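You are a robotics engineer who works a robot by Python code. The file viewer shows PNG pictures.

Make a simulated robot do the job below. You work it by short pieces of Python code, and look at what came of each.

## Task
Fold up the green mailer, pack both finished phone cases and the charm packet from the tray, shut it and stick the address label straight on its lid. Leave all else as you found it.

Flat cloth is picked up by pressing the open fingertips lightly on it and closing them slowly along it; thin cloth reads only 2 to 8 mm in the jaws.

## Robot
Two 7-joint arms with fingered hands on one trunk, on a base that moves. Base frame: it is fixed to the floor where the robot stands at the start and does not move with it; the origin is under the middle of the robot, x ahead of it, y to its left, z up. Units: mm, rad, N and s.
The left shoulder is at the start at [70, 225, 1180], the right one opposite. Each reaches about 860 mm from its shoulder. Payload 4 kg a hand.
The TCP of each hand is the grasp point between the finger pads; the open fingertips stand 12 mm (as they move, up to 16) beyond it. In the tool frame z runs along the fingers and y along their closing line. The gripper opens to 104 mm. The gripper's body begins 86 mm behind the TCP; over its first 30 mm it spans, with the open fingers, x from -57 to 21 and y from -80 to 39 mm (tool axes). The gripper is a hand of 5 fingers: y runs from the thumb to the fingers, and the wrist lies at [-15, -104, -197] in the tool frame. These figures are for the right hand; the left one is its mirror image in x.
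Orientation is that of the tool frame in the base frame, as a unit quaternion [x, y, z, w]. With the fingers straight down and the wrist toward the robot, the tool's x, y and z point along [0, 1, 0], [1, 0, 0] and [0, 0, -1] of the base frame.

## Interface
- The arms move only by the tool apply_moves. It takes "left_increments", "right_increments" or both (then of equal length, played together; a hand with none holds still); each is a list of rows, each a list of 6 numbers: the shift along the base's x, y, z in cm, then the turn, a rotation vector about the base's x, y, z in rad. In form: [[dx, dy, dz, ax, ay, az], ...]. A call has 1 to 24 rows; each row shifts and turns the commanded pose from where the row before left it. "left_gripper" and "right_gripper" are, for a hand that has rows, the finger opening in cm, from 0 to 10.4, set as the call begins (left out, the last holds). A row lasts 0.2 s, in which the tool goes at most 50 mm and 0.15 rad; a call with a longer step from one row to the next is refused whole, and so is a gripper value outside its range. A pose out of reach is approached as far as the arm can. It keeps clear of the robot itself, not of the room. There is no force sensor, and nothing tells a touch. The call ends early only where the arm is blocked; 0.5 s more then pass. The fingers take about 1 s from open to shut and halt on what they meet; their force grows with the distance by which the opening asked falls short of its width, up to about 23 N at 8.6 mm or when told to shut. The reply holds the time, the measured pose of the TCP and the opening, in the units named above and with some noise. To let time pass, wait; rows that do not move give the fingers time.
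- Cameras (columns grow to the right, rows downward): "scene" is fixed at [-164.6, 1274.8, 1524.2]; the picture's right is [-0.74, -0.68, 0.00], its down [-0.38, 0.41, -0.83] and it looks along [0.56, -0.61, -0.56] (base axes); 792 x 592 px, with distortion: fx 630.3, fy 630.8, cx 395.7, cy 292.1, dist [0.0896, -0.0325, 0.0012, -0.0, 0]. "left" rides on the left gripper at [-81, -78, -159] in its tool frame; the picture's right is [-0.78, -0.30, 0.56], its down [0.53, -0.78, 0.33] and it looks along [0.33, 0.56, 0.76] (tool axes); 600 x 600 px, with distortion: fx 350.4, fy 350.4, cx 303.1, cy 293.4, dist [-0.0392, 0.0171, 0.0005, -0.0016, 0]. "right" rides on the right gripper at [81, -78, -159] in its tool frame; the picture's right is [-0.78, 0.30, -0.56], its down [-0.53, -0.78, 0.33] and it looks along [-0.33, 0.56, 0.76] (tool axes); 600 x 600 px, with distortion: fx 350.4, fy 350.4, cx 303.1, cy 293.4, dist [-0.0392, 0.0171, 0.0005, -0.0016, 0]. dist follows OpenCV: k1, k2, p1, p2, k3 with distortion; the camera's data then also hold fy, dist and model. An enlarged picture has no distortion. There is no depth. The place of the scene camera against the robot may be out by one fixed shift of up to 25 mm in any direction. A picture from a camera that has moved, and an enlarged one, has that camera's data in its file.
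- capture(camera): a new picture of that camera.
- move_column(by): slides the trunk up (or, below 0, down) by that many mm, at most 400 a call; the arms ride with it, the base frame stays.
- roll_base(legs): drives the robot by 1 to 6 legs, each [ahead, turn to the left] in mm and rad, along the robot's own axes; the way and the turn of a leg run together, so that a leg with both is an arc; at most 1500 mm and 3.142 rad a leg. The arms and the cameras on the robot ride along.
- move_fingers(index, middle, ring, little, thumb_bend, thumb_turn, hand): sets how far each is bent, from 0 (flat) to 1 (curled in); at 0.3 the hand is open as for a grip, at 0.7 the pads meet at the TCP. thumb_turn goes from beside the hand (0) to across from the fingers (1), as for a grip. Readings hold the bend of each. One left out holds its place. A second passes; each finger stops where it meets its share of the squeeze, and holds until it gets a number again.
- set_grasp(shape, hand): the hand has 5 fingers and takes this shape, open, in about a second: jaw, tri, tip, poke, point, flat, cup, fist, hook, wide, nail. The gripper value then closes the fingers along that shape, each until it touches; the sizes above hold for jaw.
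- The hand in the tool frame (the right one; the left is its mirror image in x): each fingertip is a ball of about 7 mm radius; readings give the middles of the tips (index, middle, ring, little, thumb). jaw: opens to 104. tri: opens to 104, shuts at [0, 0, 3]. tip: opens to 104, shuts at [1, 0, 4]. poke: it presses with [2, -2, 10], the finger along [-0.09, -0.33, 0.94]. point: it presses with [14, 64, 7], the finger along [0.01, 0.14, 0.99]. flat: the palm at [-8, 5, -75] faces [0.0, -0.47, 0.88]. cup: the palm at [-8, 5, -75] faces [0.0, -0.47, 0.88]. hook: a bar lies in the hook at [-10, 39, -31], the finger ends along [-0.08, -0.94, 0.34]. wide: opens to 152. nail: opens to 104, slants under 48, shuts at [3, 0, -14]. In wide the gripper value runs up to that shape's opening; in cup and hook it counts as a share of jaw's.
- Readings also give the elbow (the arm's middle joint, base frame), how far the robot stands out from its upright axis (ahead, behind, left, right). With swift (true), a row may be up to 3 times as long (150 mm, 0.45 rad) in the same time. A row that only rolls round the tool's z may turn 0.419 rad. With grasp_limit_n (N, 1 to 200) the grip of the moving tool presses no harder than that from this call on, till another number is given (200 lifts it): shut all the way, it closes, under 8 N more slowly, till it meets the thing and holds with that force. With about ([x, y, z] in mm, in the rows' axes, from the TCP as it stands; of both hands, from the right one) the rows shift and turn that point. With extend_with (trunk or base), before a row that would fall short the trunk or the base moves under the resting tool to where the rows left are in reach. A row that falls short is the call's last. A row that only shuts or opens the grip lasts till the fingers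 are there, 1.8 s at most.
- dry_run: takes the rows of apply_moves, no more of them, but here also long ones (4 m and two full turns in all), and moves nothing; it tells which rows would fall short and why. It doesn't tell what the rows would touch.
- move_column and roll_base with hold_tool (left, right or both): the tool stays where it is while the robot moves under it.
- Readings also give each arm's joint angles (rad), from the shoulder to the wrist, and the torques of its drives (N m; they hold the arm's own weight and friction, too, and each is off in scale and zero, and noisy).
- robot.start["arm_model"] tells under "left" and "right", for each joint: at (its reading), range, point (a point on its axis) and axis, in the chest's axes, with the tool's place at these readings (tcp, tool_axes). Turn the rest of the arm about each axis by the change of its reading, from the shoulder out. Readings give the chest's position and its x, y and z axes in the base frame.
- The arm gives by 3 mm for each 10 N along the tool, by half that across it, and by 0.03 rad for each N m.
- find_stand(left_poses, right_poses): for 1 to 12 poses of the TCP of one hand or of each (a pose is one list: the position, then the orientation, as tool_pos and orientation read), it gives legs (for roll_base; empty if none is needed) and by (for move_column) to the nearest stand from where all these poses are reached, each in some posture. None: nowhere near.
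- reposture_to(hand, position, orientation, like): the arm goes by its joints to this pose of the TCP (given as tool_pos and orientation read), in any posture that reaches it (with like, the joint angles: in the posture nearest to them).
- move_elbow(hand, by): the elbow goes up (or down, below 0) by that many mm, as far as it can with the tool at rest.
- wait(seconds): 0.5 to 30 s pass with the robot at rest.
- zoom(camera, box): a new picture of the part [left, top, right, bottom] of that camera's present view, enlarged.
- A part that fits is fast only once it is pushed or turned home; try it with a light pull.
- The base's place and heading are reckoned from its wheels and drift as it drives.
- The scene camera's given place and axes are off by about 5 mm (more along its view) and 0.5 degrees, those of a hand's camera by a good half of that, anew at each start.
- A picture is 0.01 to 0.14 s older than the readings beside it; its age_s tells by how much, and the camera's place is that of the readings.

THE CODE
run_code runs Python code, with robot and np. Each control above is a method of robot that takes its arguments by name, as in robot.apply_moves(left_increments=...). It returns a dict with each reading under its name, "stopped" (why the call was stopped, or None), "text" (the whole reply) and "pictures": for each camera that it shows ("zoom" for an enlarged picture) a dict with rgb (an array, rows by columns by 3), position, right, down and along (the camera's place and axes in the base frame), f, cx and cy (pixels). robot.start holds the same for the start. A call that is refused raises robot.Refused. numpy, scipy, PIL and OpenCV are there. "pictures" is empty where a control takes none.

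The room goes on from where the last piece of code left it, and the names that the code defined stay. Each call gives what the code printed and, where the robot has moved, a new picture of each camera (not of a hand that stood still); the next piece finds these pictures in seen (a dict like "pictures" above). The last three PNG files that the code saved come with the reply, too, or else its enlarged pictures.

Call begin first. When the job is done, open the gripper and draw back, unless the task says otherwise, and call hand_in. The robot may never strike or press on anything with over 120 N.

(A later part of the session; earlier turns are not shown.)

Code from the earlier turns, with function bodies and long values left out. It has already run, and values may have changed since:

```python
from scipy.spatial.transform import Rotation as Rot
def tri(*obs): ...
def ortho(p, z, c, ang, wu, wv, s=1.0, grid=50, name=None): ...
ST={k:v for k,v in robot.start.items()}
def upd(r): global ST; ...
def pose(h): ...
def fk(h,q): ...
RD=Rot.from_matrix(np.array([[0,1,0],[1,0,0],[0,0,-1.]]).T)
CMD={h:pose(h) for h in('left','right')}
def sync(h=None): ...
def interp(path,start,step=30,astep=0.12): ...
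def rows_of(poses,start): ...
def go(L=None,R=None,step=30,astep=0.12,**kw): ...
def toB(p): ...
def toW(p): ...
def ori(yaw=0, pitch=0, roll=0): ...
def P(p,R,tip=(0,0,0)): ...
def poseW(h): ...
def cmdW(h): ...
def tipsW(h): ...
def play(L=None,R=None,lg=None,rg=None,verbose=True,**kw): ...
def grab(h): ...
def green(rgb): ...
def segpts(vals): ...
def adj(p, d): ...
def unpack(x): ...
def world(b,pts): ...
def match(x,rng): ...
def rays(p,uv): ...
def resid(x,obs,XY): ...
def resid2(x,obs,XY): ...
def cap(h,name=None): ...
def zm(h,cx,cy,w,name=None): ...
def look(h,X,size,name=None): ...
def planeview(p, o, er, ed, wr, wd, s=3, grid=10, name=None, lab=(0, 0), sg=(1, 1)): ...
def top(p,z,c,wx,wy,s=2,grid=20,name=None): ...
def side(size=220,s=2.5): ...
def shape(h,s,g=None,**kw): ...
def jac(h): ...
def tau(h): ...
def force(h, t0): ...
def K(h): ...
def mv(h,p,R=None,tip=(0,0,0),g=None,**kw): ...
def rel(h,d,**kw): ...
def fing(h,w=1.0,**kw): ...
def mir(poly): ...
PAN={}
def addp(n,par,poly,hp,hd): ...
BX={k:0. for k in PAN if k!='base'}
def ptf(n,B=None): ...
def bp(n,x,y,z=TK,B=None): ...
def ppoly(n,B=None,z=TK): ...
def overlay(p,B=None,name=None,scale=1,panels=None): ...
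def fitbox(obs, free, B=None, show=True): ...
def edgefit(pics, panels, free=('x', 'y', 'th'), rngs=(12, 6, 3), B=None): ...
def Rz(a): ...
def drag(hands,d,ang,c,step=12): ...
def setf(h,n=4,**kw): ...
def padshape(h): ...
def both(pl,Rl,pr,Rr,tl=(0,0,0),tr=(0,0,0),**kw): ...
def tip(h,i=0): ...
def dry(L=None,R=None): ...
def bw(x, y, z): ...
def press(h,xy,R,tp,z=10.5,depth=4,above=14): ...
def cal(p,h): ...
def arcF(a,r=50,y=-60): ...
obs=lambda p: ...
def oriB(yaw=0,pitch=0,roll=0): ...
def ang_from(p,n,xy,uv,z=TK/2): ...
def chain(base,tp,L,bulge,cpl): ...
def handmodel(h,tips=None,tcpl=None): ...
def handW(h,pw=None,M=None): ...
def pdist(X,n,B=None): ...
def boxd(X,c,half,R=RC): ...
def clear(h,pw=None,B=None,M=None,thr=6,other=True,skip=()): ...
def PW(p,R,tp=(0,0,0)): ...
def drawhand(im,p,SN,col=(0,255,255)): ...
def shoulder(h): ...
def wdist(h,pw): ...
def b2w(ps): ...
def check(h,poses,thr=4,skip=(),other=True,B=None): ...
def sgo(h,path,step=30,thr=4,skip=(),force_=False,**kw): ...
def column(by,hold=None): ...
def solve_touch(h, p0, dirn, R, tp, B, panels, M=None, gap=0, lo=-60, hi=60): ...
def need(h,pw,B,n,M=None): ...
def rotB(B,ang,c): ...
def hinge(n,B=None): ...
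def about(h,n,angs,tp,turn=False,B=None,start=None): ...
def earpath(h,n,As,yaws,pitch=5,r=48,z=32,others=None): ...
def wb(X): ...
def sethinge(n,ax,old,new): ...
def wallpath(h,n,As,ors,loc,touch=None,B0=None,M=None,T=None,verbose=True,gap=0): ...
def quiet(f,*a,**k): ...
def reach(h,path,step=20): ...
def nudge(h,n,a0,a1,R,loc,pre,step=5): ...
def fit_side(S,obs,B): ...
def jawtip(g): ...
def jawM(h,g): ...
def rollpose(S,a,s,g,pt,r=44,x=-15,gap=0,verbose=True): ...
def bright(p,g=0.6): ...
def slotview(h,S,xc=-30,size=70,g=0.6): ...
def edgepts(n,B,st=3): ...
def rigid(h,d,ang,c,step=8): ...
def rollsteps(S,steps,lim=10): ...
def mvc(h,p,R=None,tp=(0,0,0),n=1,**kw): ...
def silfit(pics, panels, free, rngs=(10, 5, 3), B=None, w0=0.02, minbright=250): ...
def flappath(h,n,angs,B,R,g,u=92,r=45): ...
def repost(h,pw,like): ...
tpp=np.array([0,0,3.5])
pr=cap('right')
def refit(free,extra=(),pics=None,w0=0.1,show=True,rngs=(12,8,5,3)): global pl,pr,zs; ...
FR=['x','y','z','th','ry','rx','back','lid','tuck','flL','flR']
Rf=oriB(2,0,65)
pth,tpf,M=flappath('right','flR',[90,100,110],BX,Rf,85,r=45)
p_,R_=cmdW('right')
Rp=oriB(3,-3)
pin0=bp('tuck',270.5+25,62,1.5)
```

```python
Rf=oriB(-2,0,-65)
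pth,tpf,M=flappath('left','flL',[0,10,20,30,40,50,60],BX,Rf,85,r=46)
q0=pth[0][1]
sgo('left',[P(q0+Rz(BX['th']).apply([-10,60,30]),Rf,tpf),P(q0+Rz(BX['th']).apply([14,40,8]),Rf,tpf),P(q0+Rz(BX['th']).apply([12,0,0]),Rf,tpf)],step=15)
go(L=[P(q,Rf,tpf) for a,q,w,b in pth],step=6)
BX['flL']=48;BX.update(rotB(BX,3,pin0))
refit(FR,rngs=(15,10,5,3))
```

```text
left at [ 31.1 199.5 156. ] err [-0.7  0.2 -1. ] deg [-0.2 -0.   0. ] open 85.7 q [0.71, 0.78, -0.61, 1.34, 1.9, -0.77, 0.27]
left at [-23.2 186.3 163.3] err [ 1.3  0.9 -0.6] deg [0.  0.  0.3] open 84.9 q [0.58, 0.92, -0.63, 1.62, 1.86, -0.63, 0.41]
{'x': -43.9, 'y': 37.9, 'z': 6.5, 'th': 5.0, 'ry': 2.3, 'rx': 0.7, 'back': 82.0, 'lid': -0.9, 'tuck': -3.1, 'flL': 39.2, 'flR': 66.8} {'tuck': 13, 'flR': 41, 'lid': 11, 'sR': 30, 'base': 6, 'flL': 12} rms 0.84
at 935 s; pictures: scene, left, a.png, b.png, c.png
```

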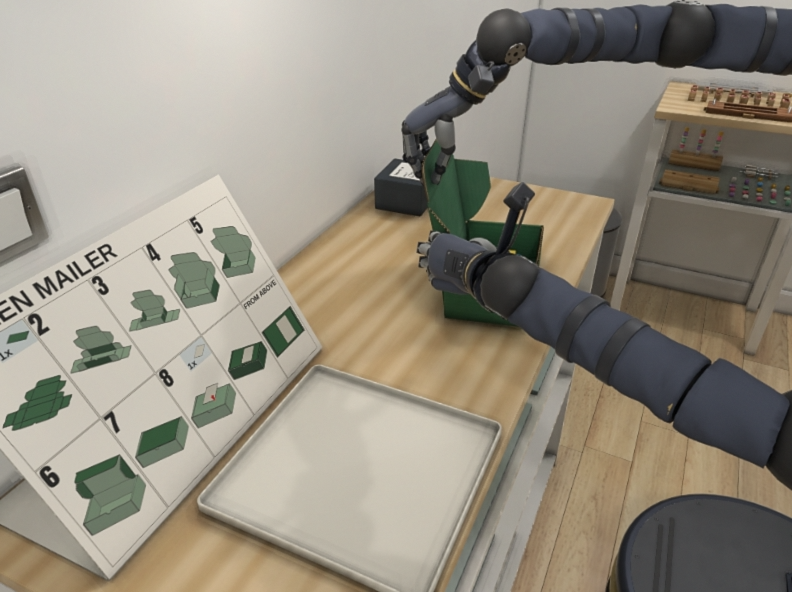

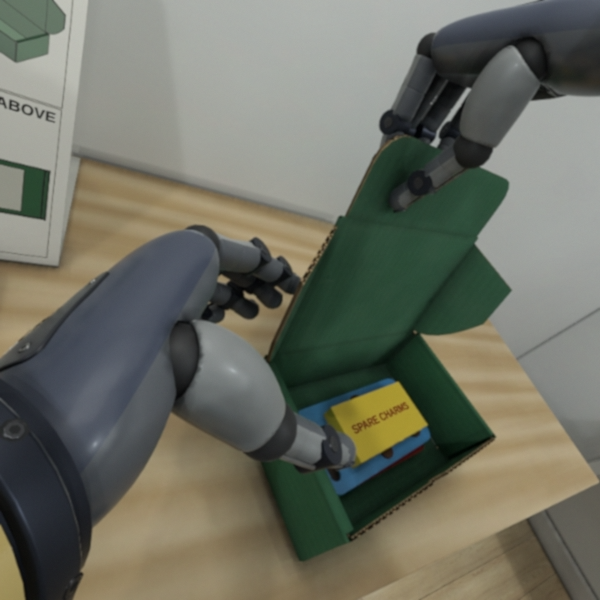

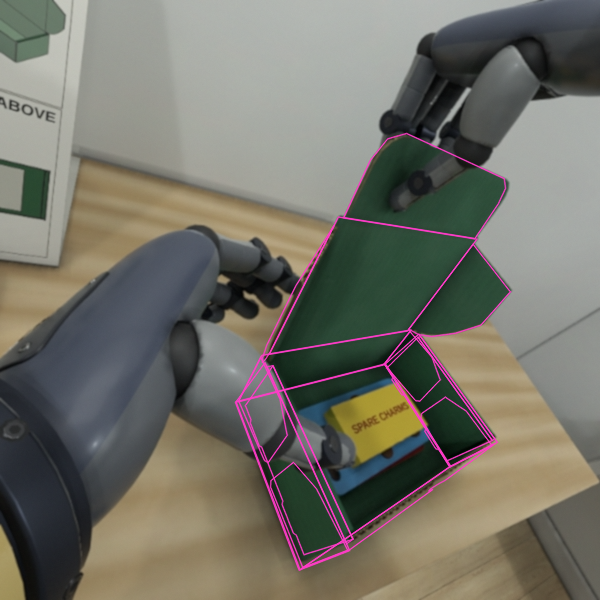

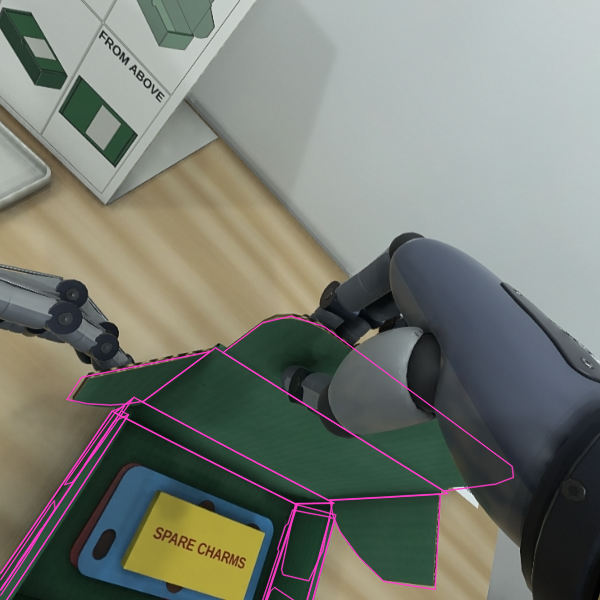

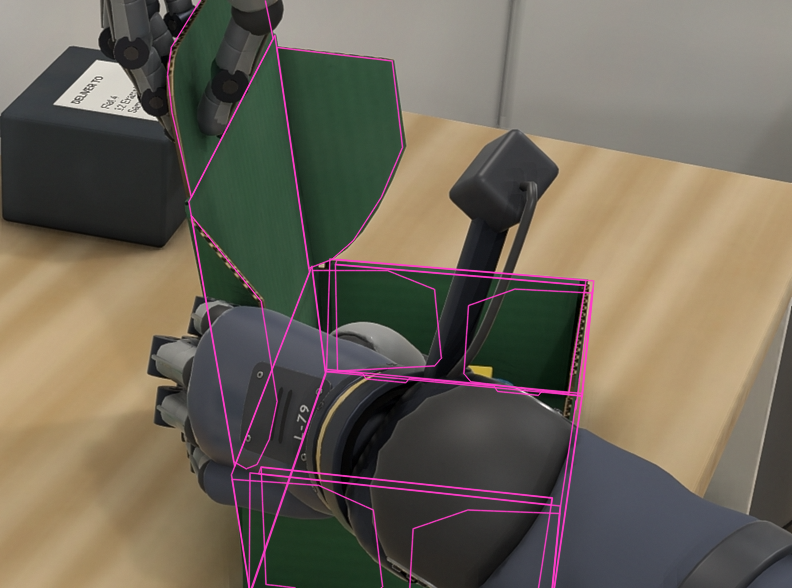

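```python
Rf=oriB(-4,0,-65)
pth,tpf,M=flappath('left','flL',[50,60,70,80,88],BX,Rf,85,r=47)
go(L=[P(q,Rf,tpf) for a,q,w,b in pth],step=5,verbose=False)
BX['flL']=82;refit(FR,show=False)
pth,tpf,M=flappath('left','flL',[92,100,110],BX,Rf,85,r=45)
go(L=[P(q,Rf,tpf) for a,q,w,b in pth],step=5,verbose=False)
BX['flL']=108;refit(FR)
```

```text
{'x': -36.8, 'y': 39.9, 'z': 5.5, 'th': 4.0, 'ry': 1.4, 'rx': 0.9, 'back': 86.0, 'lid': -5.6, 'tuck': -1.1, 'flL': 69.5, 'flR': 67.6} {'tuck': 18, 'flL': 17, 'flR': 37, 'lid': 33, 'sL': 4, 'sR': 36, 'back': 9, 'base': 2} rms 0.8
{'x': -34.7, 'y': 43.3, 'z': 4.3, 'th': 2.0, 'ry': 0.9, 'rx': 0.9, 'back': 87.3, 'lid': -7.0, 'tuck': -1.3, 'flL': 141.5, 'flR': 67.7} {'tuck': 21, 'flL': 25, 'flR': 36, 'lid': 31, 'sL': 5, 'sR': 29, 'base': 8, 'back': 6} rms 0.73
at 939 s; pictures: scene, left, a.png, b.png, c.png
```

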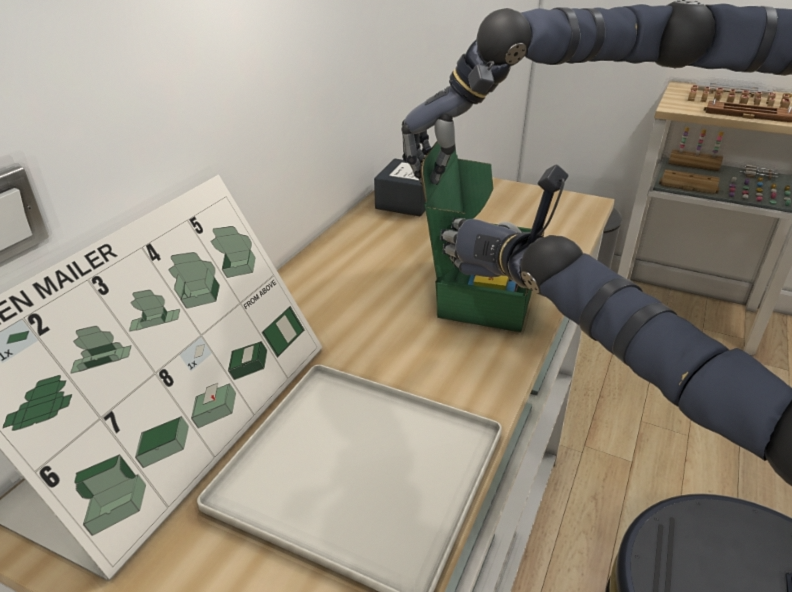

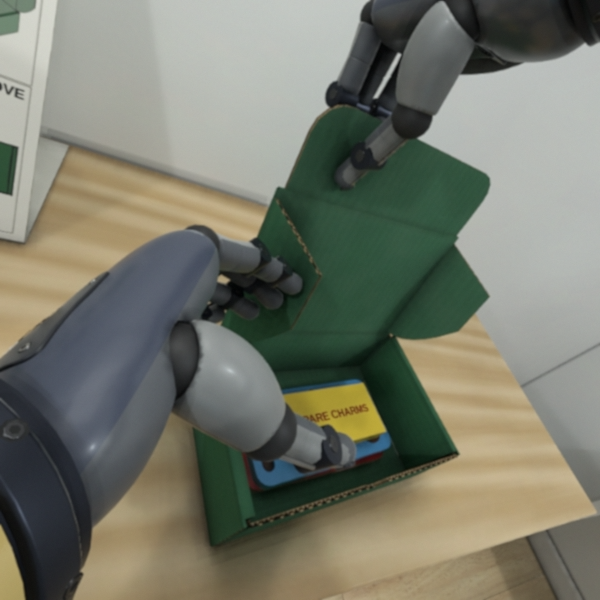

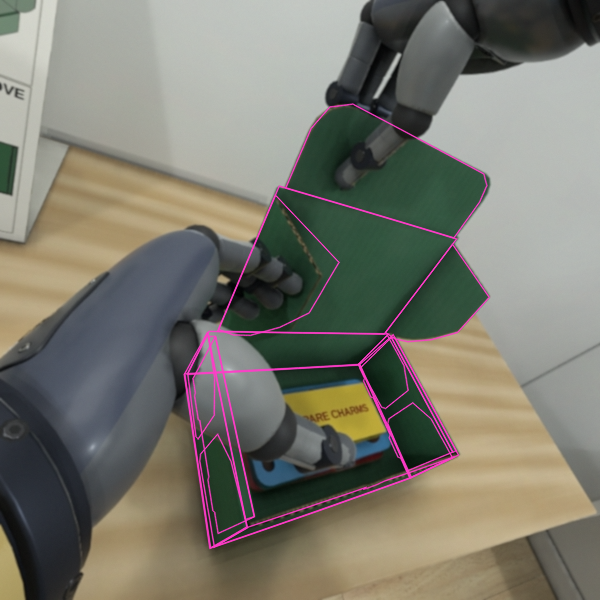

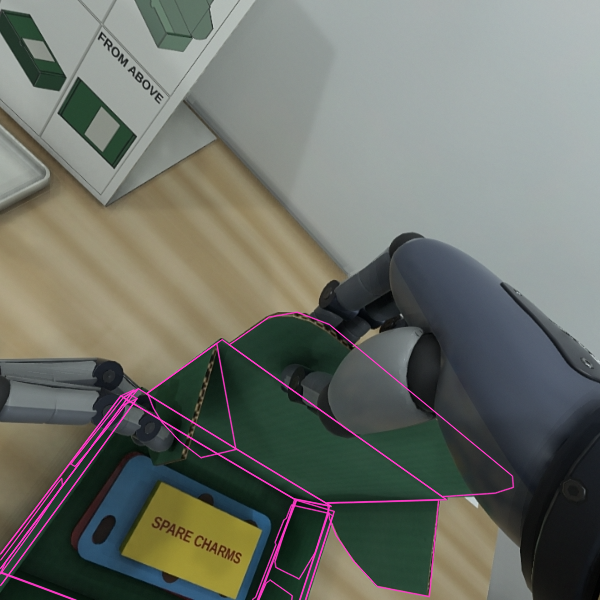

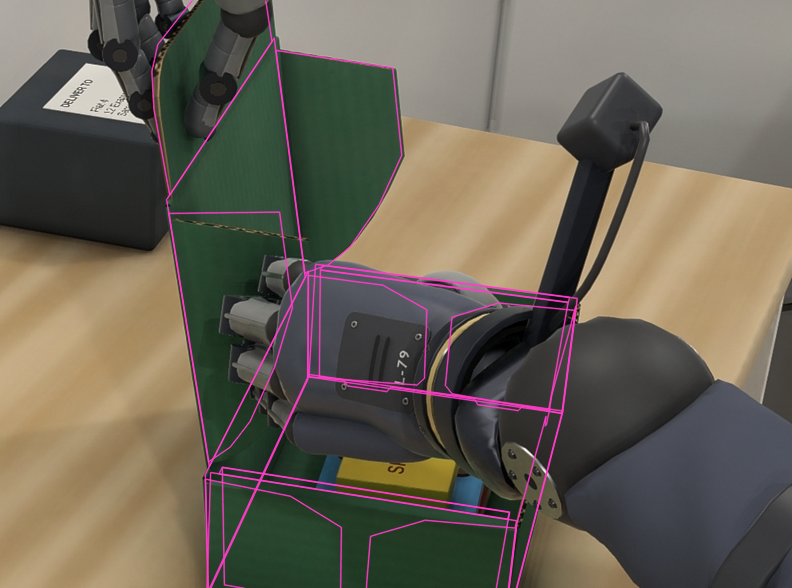

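```python
p_,R_=cmdW('left')
go(L=[P(p_+[0,45,0],R_),P(p_+[-25,105,25],R_)],step=6,verbose=False)
mv('right',cmdW('right')[0]+np.array([-17,0,1.5]),step=3,verbose=False)
BX.update(flL=72,lid=-2,ry=0.5,z=1.5,th=-1)
refit(FR)
```

```text
{'x': -39.4, 'y': 52.6, 'z': 2.5, 'th': -3.1, 'ry': -0.8, 'rx': 0.7, 'back': 87.0, 'lid': -2.8, 'tuck': -1.2, 'flL': 68.7, 'flR': 70.6} {'tuck': 22, 'flL': 23, 'flR': 33, 'lid': 30, 'sL': 15, 'sR': 33, 'front': 2, 'back': 17, 'base': 5} rms 0.73
at 945 s; pictures: scene, right, left, a.png, b.png, c.png
```

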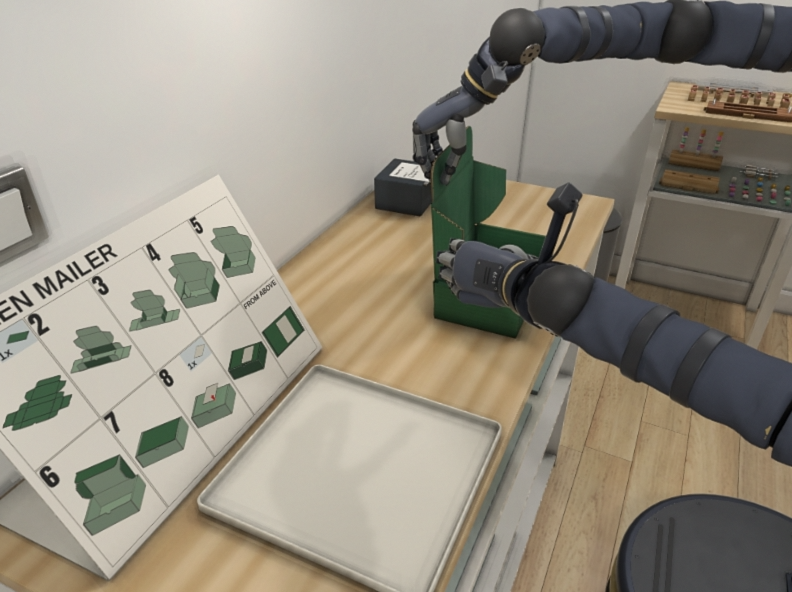

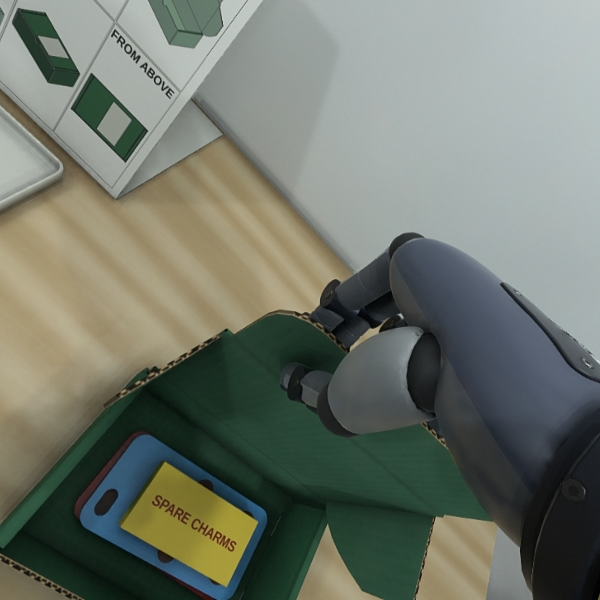

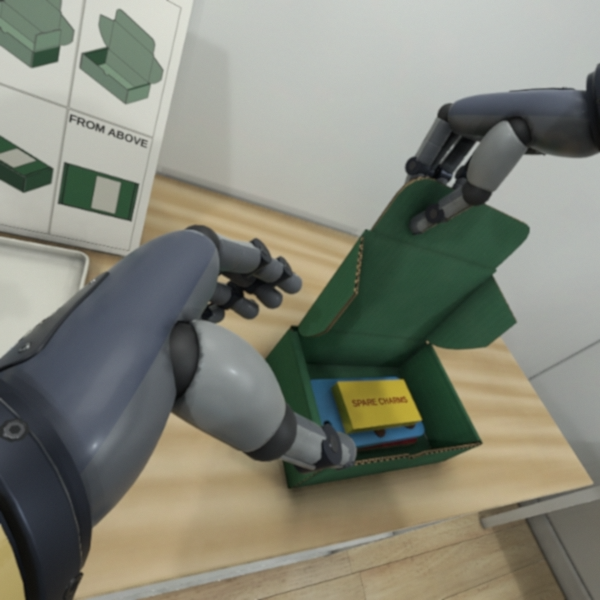

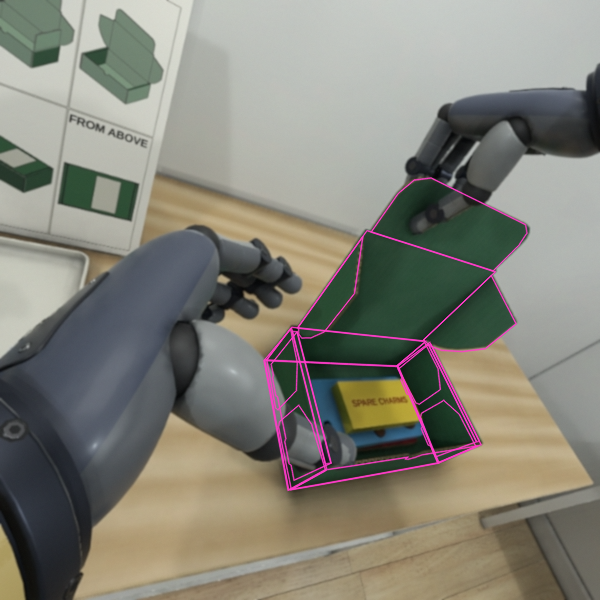

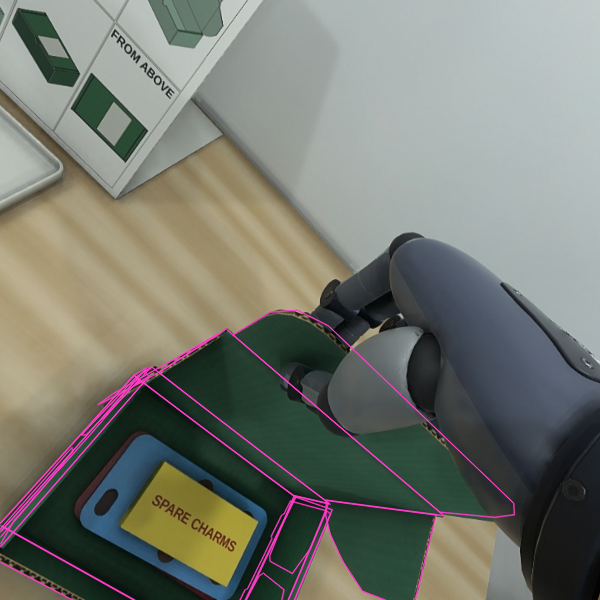

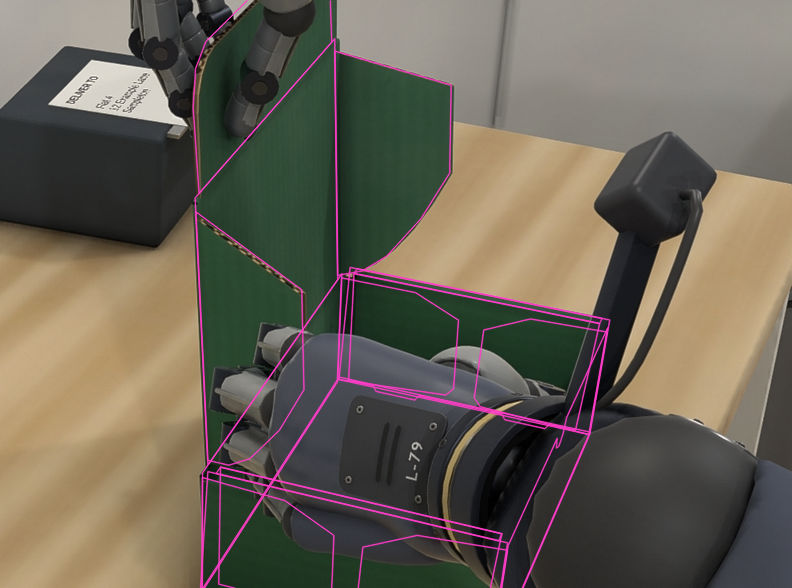

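```python
play(R=[CMD['right']]*5,rg=45,verbose=False)
rel('right',[2,0,75],step=15,verbose=False)
sgo('right',[P([-60,-10,300],ori(0,0)),P([-90,-70,190],ori(0,0))])
BX.update(z=0.5,rx=0,ry=0)
refit(['x','y','th','back','lid','tuck','flL','flR'],show=False)
def boxtop(p,z,name,s=3.5,wx=180,wy=260): return planeview(p,bw(0,0,z),Rz(BX['th']).apply([0,-1,0]),Rz(BX['th']).apply([-1,0,0]),wy,wx,s=s,name=name,sg=(-1,-1))
zr=look('right',bw(0,0,20),280)
boxtop(zr,24,'a.png');overlay(pr,name='b.png')
```

```text
right at [-90.3 -70.4 188.6] err [-0.3 -0.4 -1.4] deg [ 0.1 -0.1  0.2] open 43.2 q [1.57, 0.6, -1.58, 1.96, 0.94, -1.4, 1.36]
{'x': -39.1, 'y': 49.9, 'th': -3.5, 'back': 87.9, 'lid': -2.3, 'tuck': -7.6, 'flL': 69.2, 'flR': 65.0} {'tuck': 30, 'flL': 25, 'flR': 27, 'lid': 27, 'sL': 15, 'sR': 37, 'back': 13, 'base': 1} rms 0.97
at 952 s; pictures: scene, right, a.png, b.png
```

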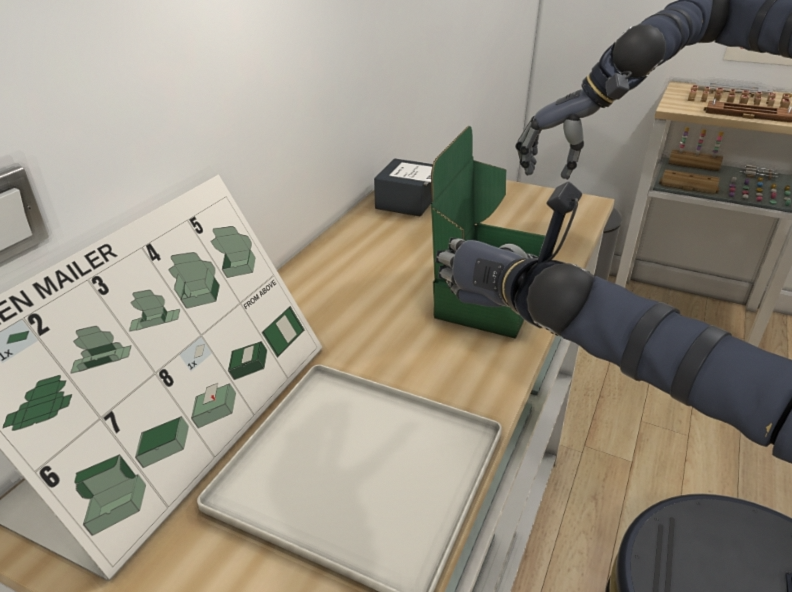

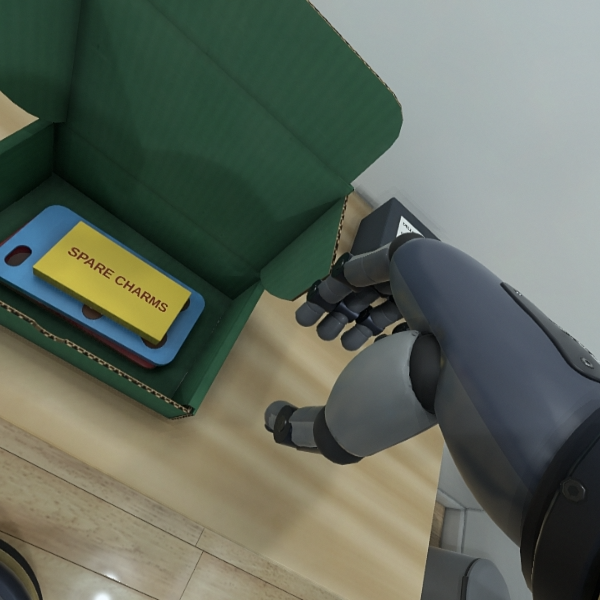

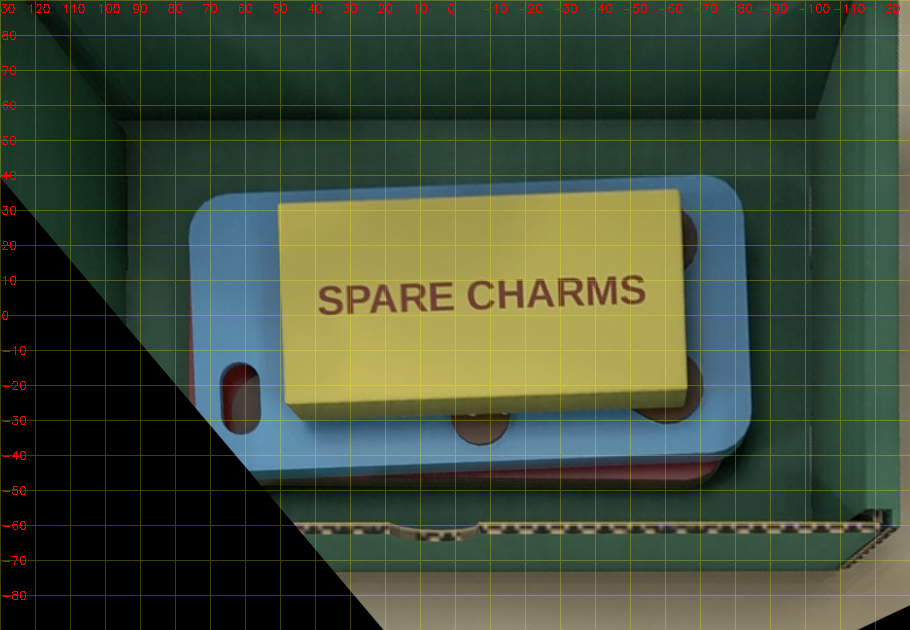

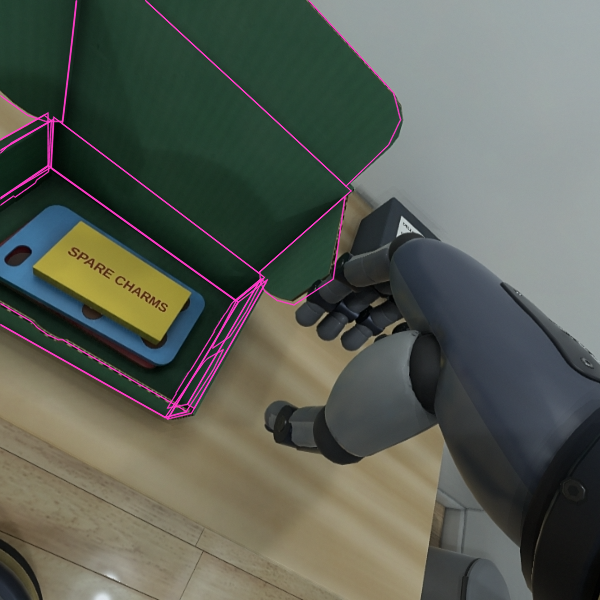

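```python
sgo('left',[P([-120,260,200],ori(-20,5,-30))])
refit(['x','y','th','back','lid','tuck','flL','flR'],show=True)
def Rpin(p): return Rz(BX['th'])*Rot.from_euler('y',-p,degrees=True)*Rz(8)*RD
def tuckpath(ts,r=42,y=8,lid=None):
    out=[]
    for t in ts:
        b=dict(BX,tuck=t)
        if lid is not None: b['lid']=lid
        a=t+b['lid']-(90-b['back'])
        p=np.interp(a,[-12,0,30,60,100],[-6,10,42,64,85])
        out.append((t,bp('tuck',270.5+r,y,1.5,b),Rpin(p),b))
    return out
tk=tuckpath([BX['tuck'],5,15,30,45,60,75,90,106])
for t,q,R,b in tk: print(round(t),np.round(wb(q)),clear('right',PW(q,R,tpp),B=b,M=jawM('right',2),thr=8),round(wdist('right',PW(q,R,tpp))))
pre=[P([-40,0,310],ori(0,0)),P(tk[0][1]+[4,0,55],tk[0][2],tpp)]
print(reach('right',pre+[P(q,R,tpp) for t,q,R,b in tk],step=40))
```

```text
left at [-119.5  260.7  198.4] err [ 0.5  0.7 -1.6] deg [0.  0.  0.2] open 85.9 q [0.61, 1.3, -0.56, 2.01, 1.62, -0.87, 0.42]
{'x': -40.2, 'y': 49.7, 'th': -3.5, 'back': 87.5, 'lid': -2.0, 'tuck': -11.9, 'flL': 51.2, 'flR': 64.6} {'tuck': 28, 'flL': 14, 'flR': 22, 'lid': 23, 'sL': 29, 'sR': 31, 'front': 12, 'base': 8, 'back': 15} rms 0.61
-12 [ 95.   8. 242.] {'tuck': ('idx3', -1.7)} 594
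5 [ 83.   8. 244.] {'tuck': ('idx3', -1.7)} 530
15 [ 76.   8. 243.] {'tuck': ('idx3', -1.7)} 496
30 [ 65.   8. 240.] {'tuck': ('idx3', -1.8)} 459
45 [ 56.   8. 234.] {'tuck': ('idx3', -1.7)} 446
60 [ 49.   8. 226.] {'tuck': ('idx3', -1.7)} 450
75 [ 44.   8. 216.] {'tuck': ('idx3', -1.7)} 463
90 [ 42.   8. 205.] {'tuck': ('idx3', -1.9)} 484
106 [ 42.   8. 194.] {'tuck': ('idx3', -2.1)} 511
(True, 'every row is in reach')
at 954 s; pictures: scene, left, a.png, b.png, c.png
```

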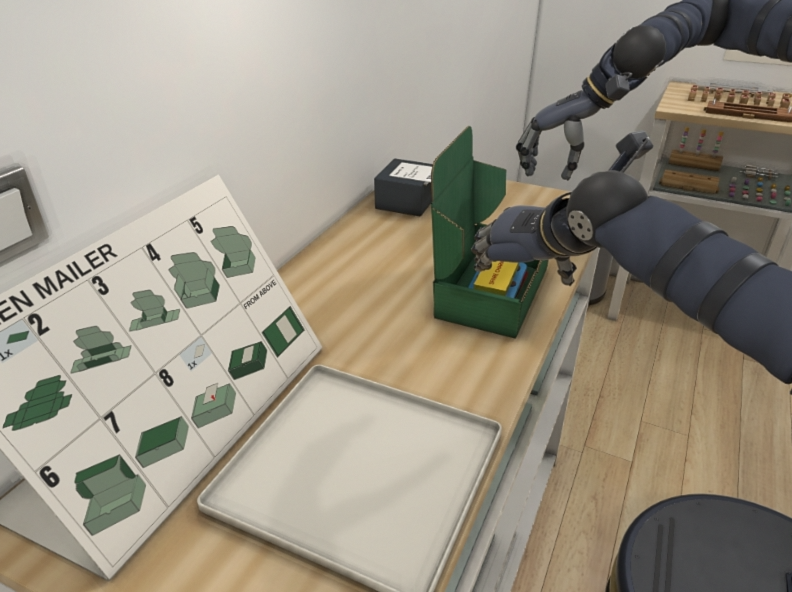

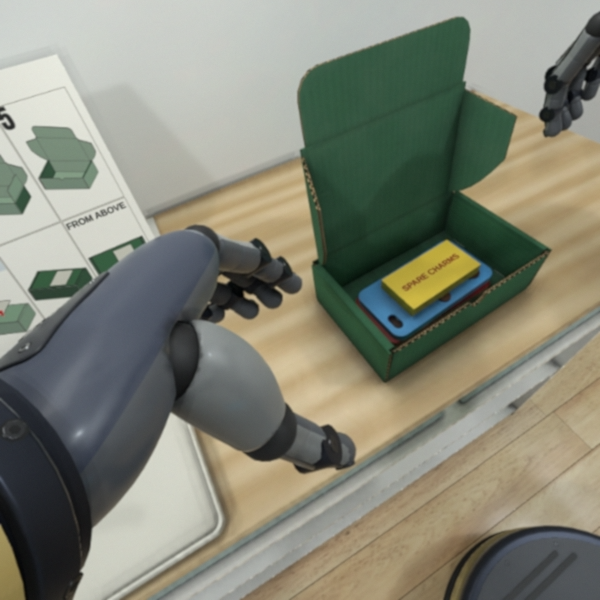

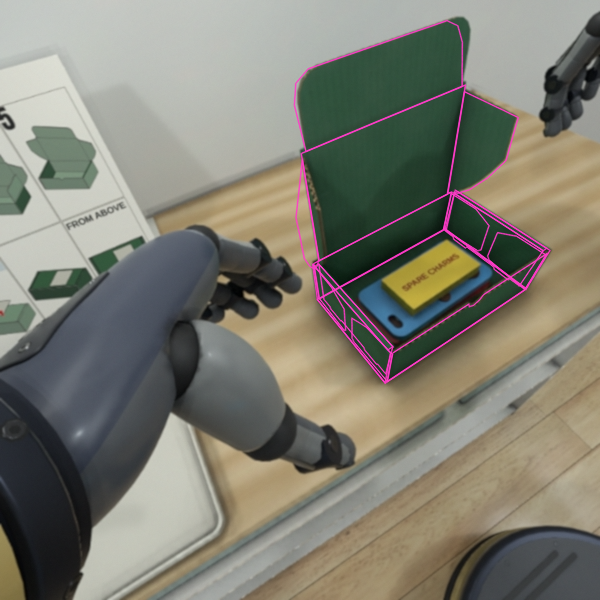

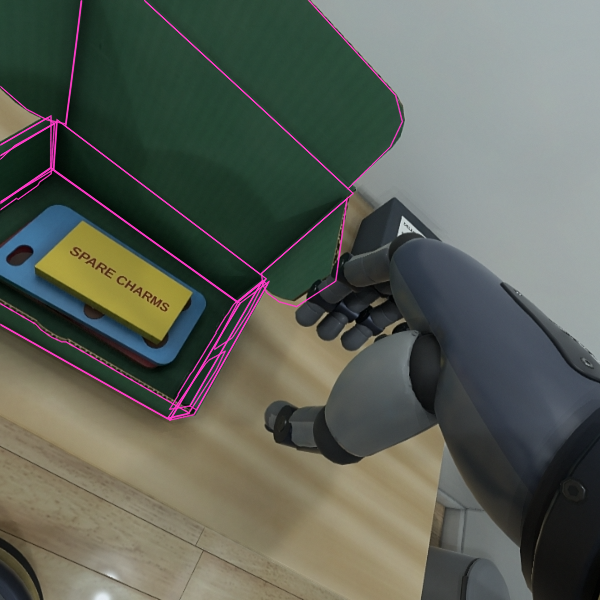

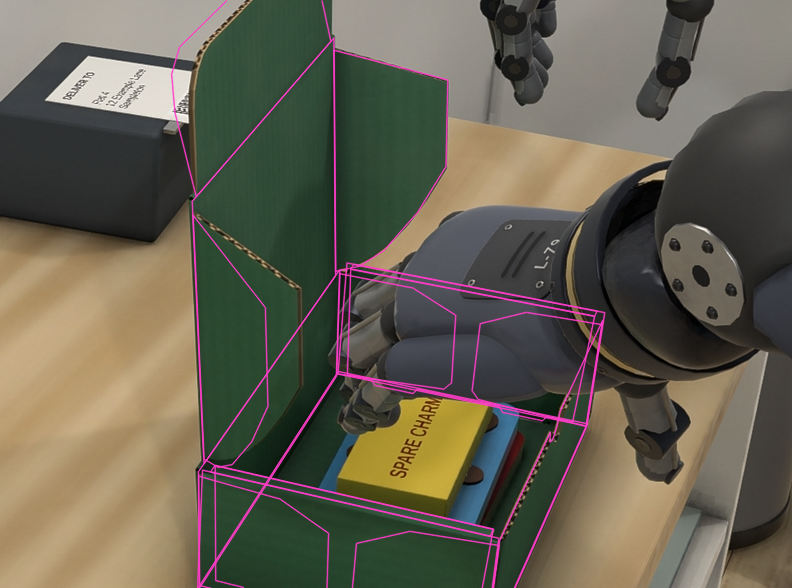

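```python
PAN['tuck']['poly']=np.array([[270.5,-97],[270.5,97],[312,97],[327,92],[333.3,78],[333.3,-78],[327,-92],[312,-97]],float)
BX.update(tuck=-1,flL=71,flR=68)
tk=tuckpath([-1,5,15,30,45,60,75,90,106])
play(R=[CMD['right']]*2,rg=45,verbose=False)
sgo('right',[P([-70,-20,300],ori(0,0)),P(tk[0][1]+[4,0,55],Rpin(-3),tpp)])
sgo('right',[P(tk[0][1],Rpin(-3),tpp)],step=12)
play(R=[CMD['right']]*6,rg=0,grasp_limit_n=15,verbose=False)
t0=tau('right')
go(R=[P(tk[0][1]+[0,0,-1],Rpin(12),tpp)]+[P(q+[0,0,-1],R,tpp) for t,q,R,b in tk[1:5]],step=5,astep=0.06)
BX['tuck']=45
pl=cap('left');overlay(pl,name='a.png');zs=look('scene',bw(10,0,150),380);overlay(zs,name='b.png')
```

```text
right at [ 51.4  53.4 301.2] err [-0.3  1.  -1.1] deg [0.2 0.1 0.2] open 43.2 q [1.74, 0.01, -1.44, 0.95, 1.21, -1.36, 0.82]
right at [ 46.9  52.4 246.6] err [-0.9  0.  -0.7] deg [ 0.2 -0.   0. ] open 43.2 q [1.65, 0.05, -1.47, 1.04, 1.14, -1.31, 0.9]
right at [  9.5  56.1 240.9] err [-4.1  1.7  5.7] deg [-0.2 -0.4  0.5] open 0.7 q [1.56, 0.2, -1.85, 1.75, -0.03, -1.46, 1.73]
at 967 s; pictures: scene, right, a.png, b.png
```

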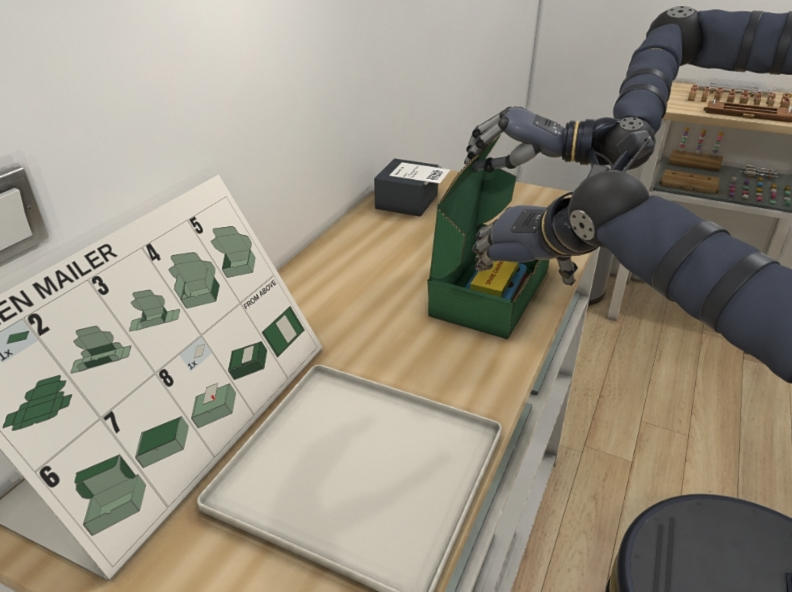

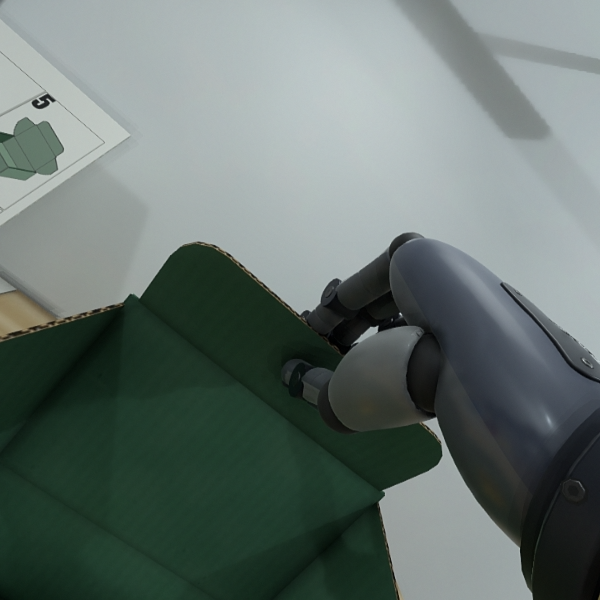

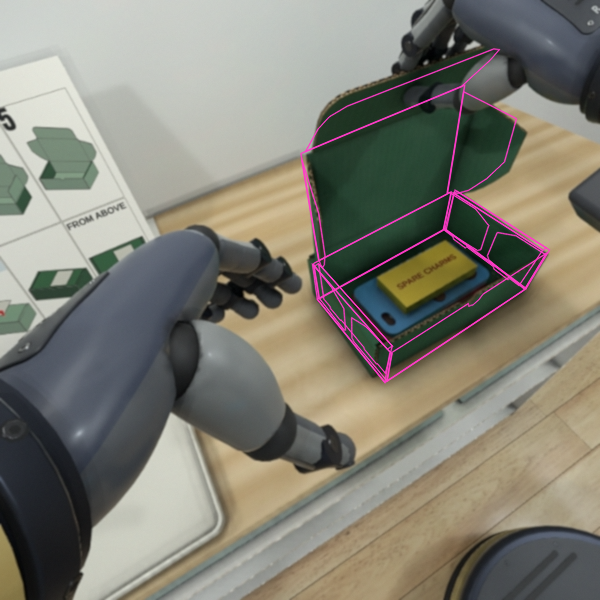

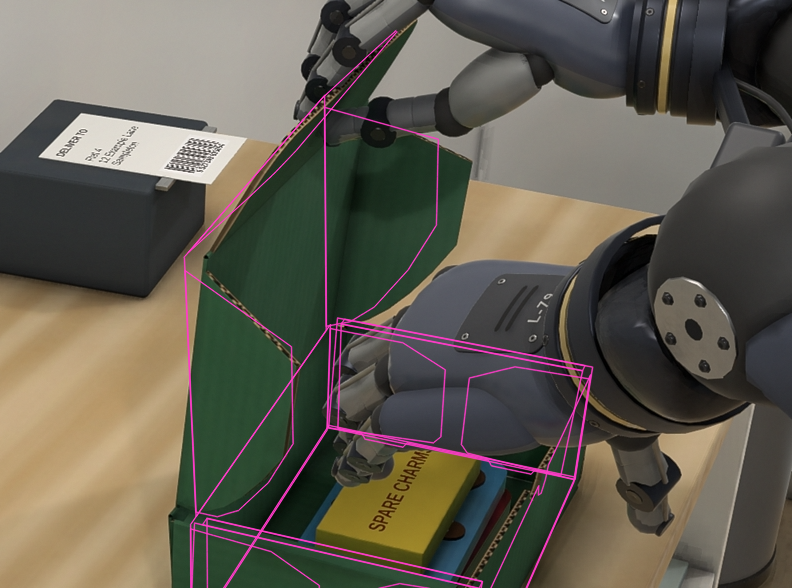

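```python
BX.update(x=-33,y=52,th=-5,lid=6,back=89,tuck=25,flL=66,flR=62)
refit(['x','y','th','back','lid','tuck','flL','flR'],show=False,w0=0.2)
print(tipsW('right'),[np.round(wb(t),1) for t in tipsW('right')[[0,1,4]]],ST['right_bend'])
overlay(zs,name='a.png');overlay(pl,name='b.png')
look('left',bw(60,0,80),260,'c.png')
```

```text
{'x': -36.4, 'y': 52.9, 'th': -6.9, 'back': 87.4, 'lid': 6.1, 'tuck': 24.8, 'flL': 74.1, 'flR': 68.4} {'tuck': 24, 'flL': 19, 'flR': 25, 'lid': 26, 'sL': 21, 'sR': 20, 'front': 5, 'base': 7, 'back': 13} rms 0.76
[[ 17.   62.4 242.6]
 [ 16.3  45.1 242.8]
 [ 12.6  29.8 245.5]
 [  4.6  14.9 257. ]
 [  6.1  57.1 234.4]] [array([ 51.9,  15.8, 242.6]), array([ 53.3,  -1.5, 242.8]), array([ 41.7,   9.2, 234.4])] [0.7, 0.71, 0.71, 0.71, 0.69, 1.0]
at 967 s; pictures: a.png, b.png, c.png
```

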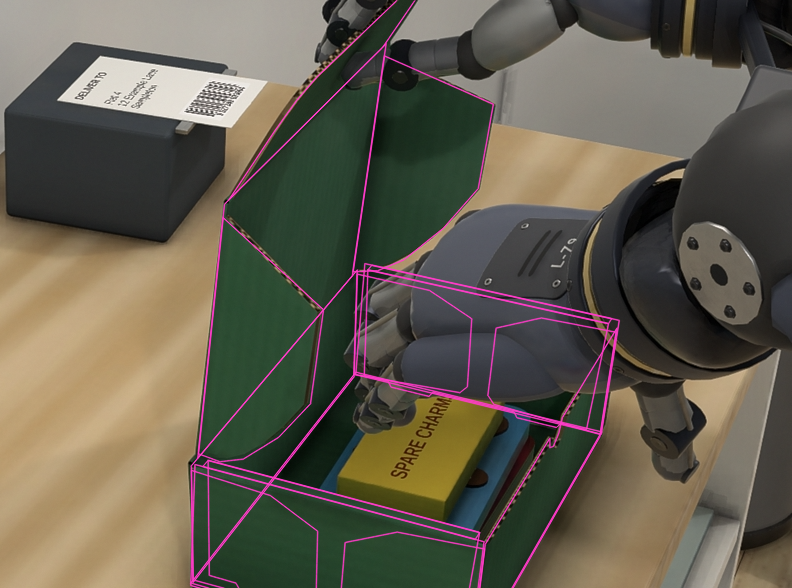

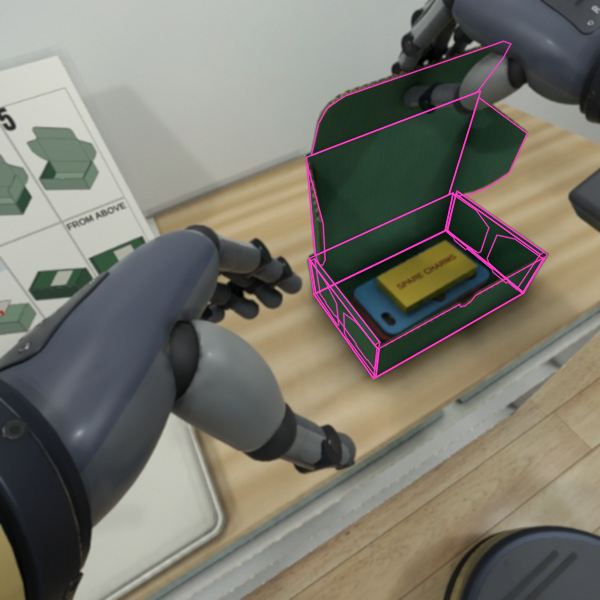

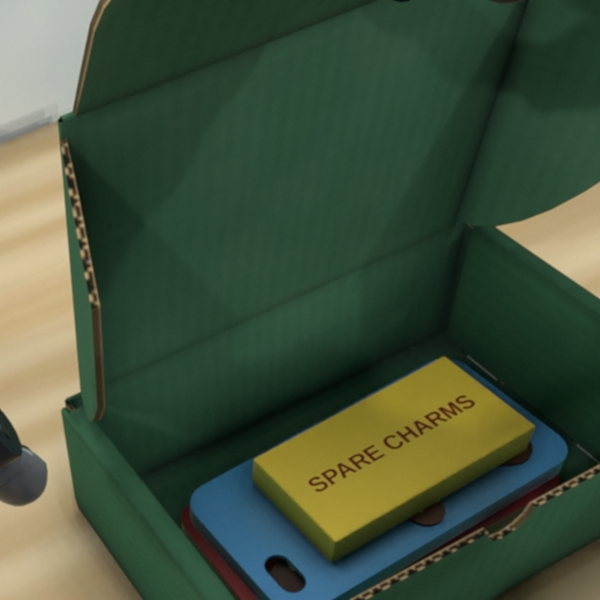

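```python
tk=tuckpath([45,58,72],r=42.5,y=10,lid=-3)
print([np.round(wb(q)) for t,q,R,b in tk])
go(R=[P(q,R,tpp) for t,q,R,b in tk],step=4,astep=0.05)
BX.update(tuck=70,lid=-3)
refit(['x','y','th','back','lid','tuck'],w0=0.2)
```

```text
[array([ 59.,  10., 235.]), array([ 53.,  10., 228.]), array([ 47.,  10., 219.])]
right at [  4.   59.1 225. ] err [-4.4  1.5  4.8] deg [-0.2 -0.5  0.2] open 0.1 q [1.45, 0.09, -2.0, 1.63, -0.39, -1.67, 1.85]
{'x': -29.1, 'y': 57.4, 'th': -10.5, 'back': 87.2, 'lid': 5.1, 'tuck': 57.1} {'lid': 27, 'sL': 19, 'sR': 18, 'front': 5, 'base': 8, 'back': 12, 'tuck': 25, 'flL': 18, 'flR': 15} rms 0.67
at 969 s; pictures: scene, right, a.png, b.png, c.png
```

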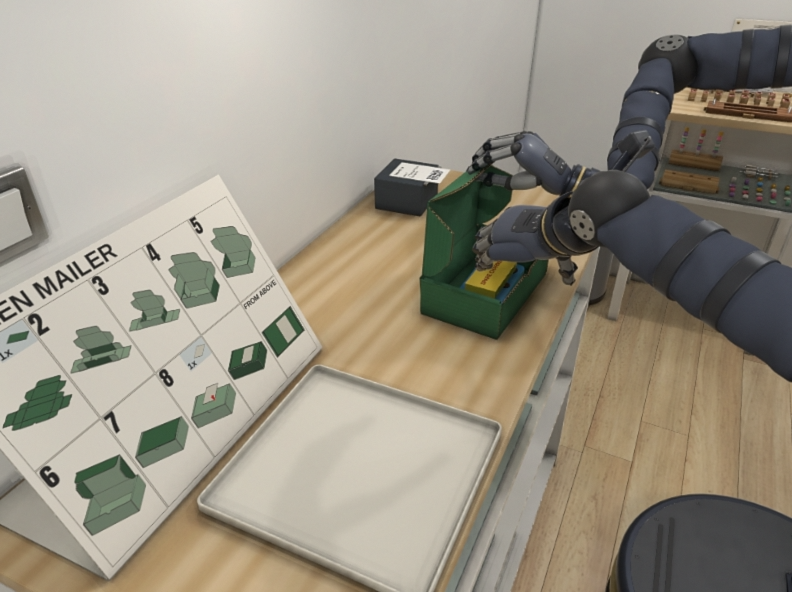

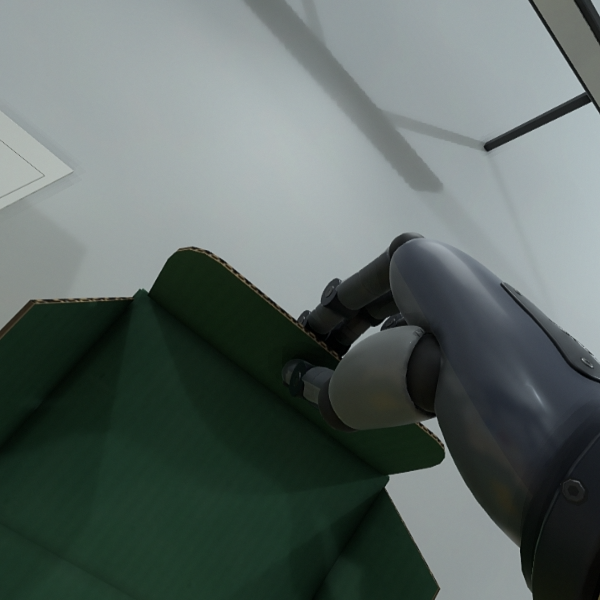

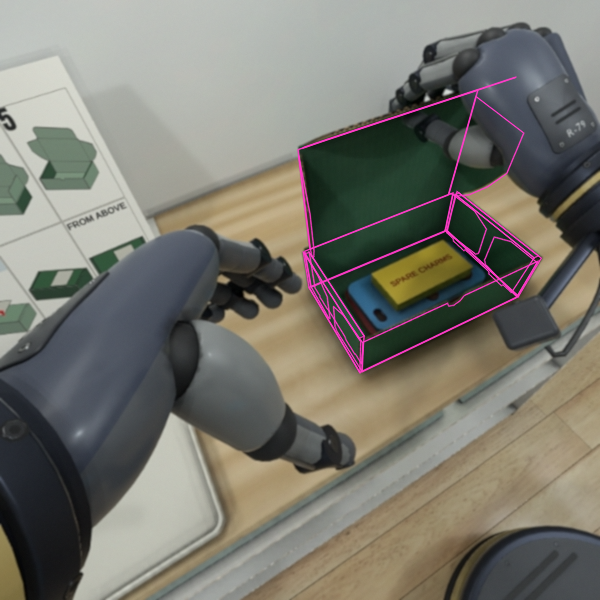

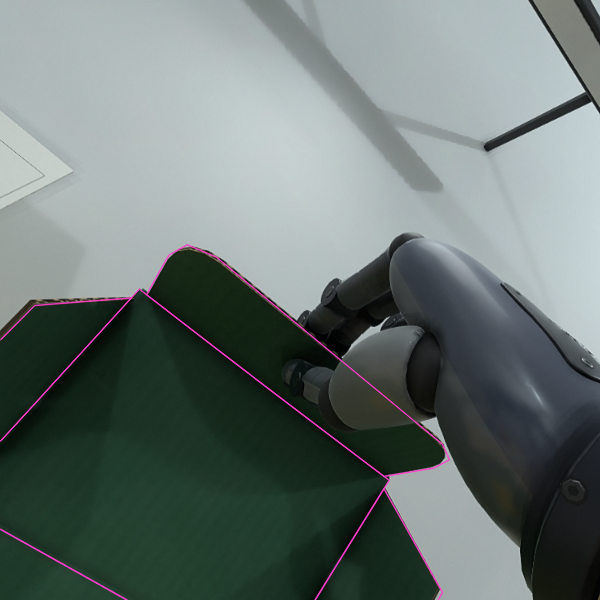

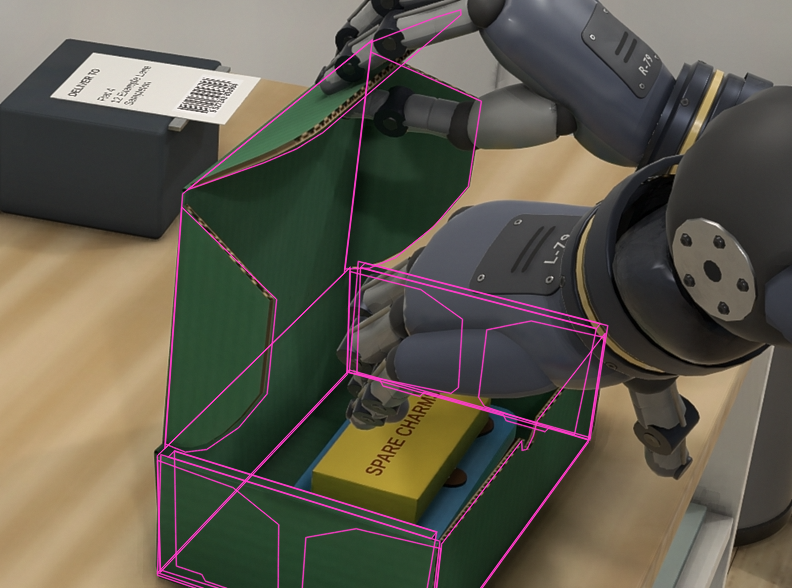

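```python
q_now=poseW('right')[0]+poseW('right')[1].apply(tpp);Rt,tt=ptf('tuck');loc=Rt.T@(q_now-tt);print(loc)
eoff=cmdW('right')[0]-poseW('right')[0]
def Rpin(p,th=-8.0): return Rz(th)*Rot.from_euler('y',-p,degrees=True)*Rz(8)*RD
pth=[]
for t,p in ((68,76),(80,80),(92,85),(104,90)):
    b=dict(BX,tuck=t,lid=3);pth.append(P(bp('tuck',loc[0],loc[1],1.5,b)+eoff*0.6,Rpin(p),tpp))
print(reach('right',pth),check('right',pth,B=dict(BX,tuck=104),skip=('tuck',)))
go(R=pth,step=4,astep=0.05)
BX.update(tuck=102,lid=3)
refit(['x','y','th','back','lid','tuck'],w0=0.2)
```

```text
[309.5   7.9  -0.2]
(True, 'every row is in reach') ({}, (494, 543))
right at [  2.   58.4 193.7] err [-4.1  0.1  3.7] deg [-0.  -0.5  0.4] open 0.1 q [1.11, 0.05, -1.9, 1.28, -1.05, -1.68, 1.87]
{'x': -28.7, 'y': 57.2, 'th': -10.6, 'back': 87.7, 'lid': 2.7, 'tuck': 103.6} {'tuck': 43, 'flR': 11, 'lid': 45, 'sL': 21, 'base': 13, 'back': 13, 'flL': 21, 'sR': 1, 'front': 2} rms 0.97
at 972 s; pictures: scene, right, a.png, b.png, c.png
```

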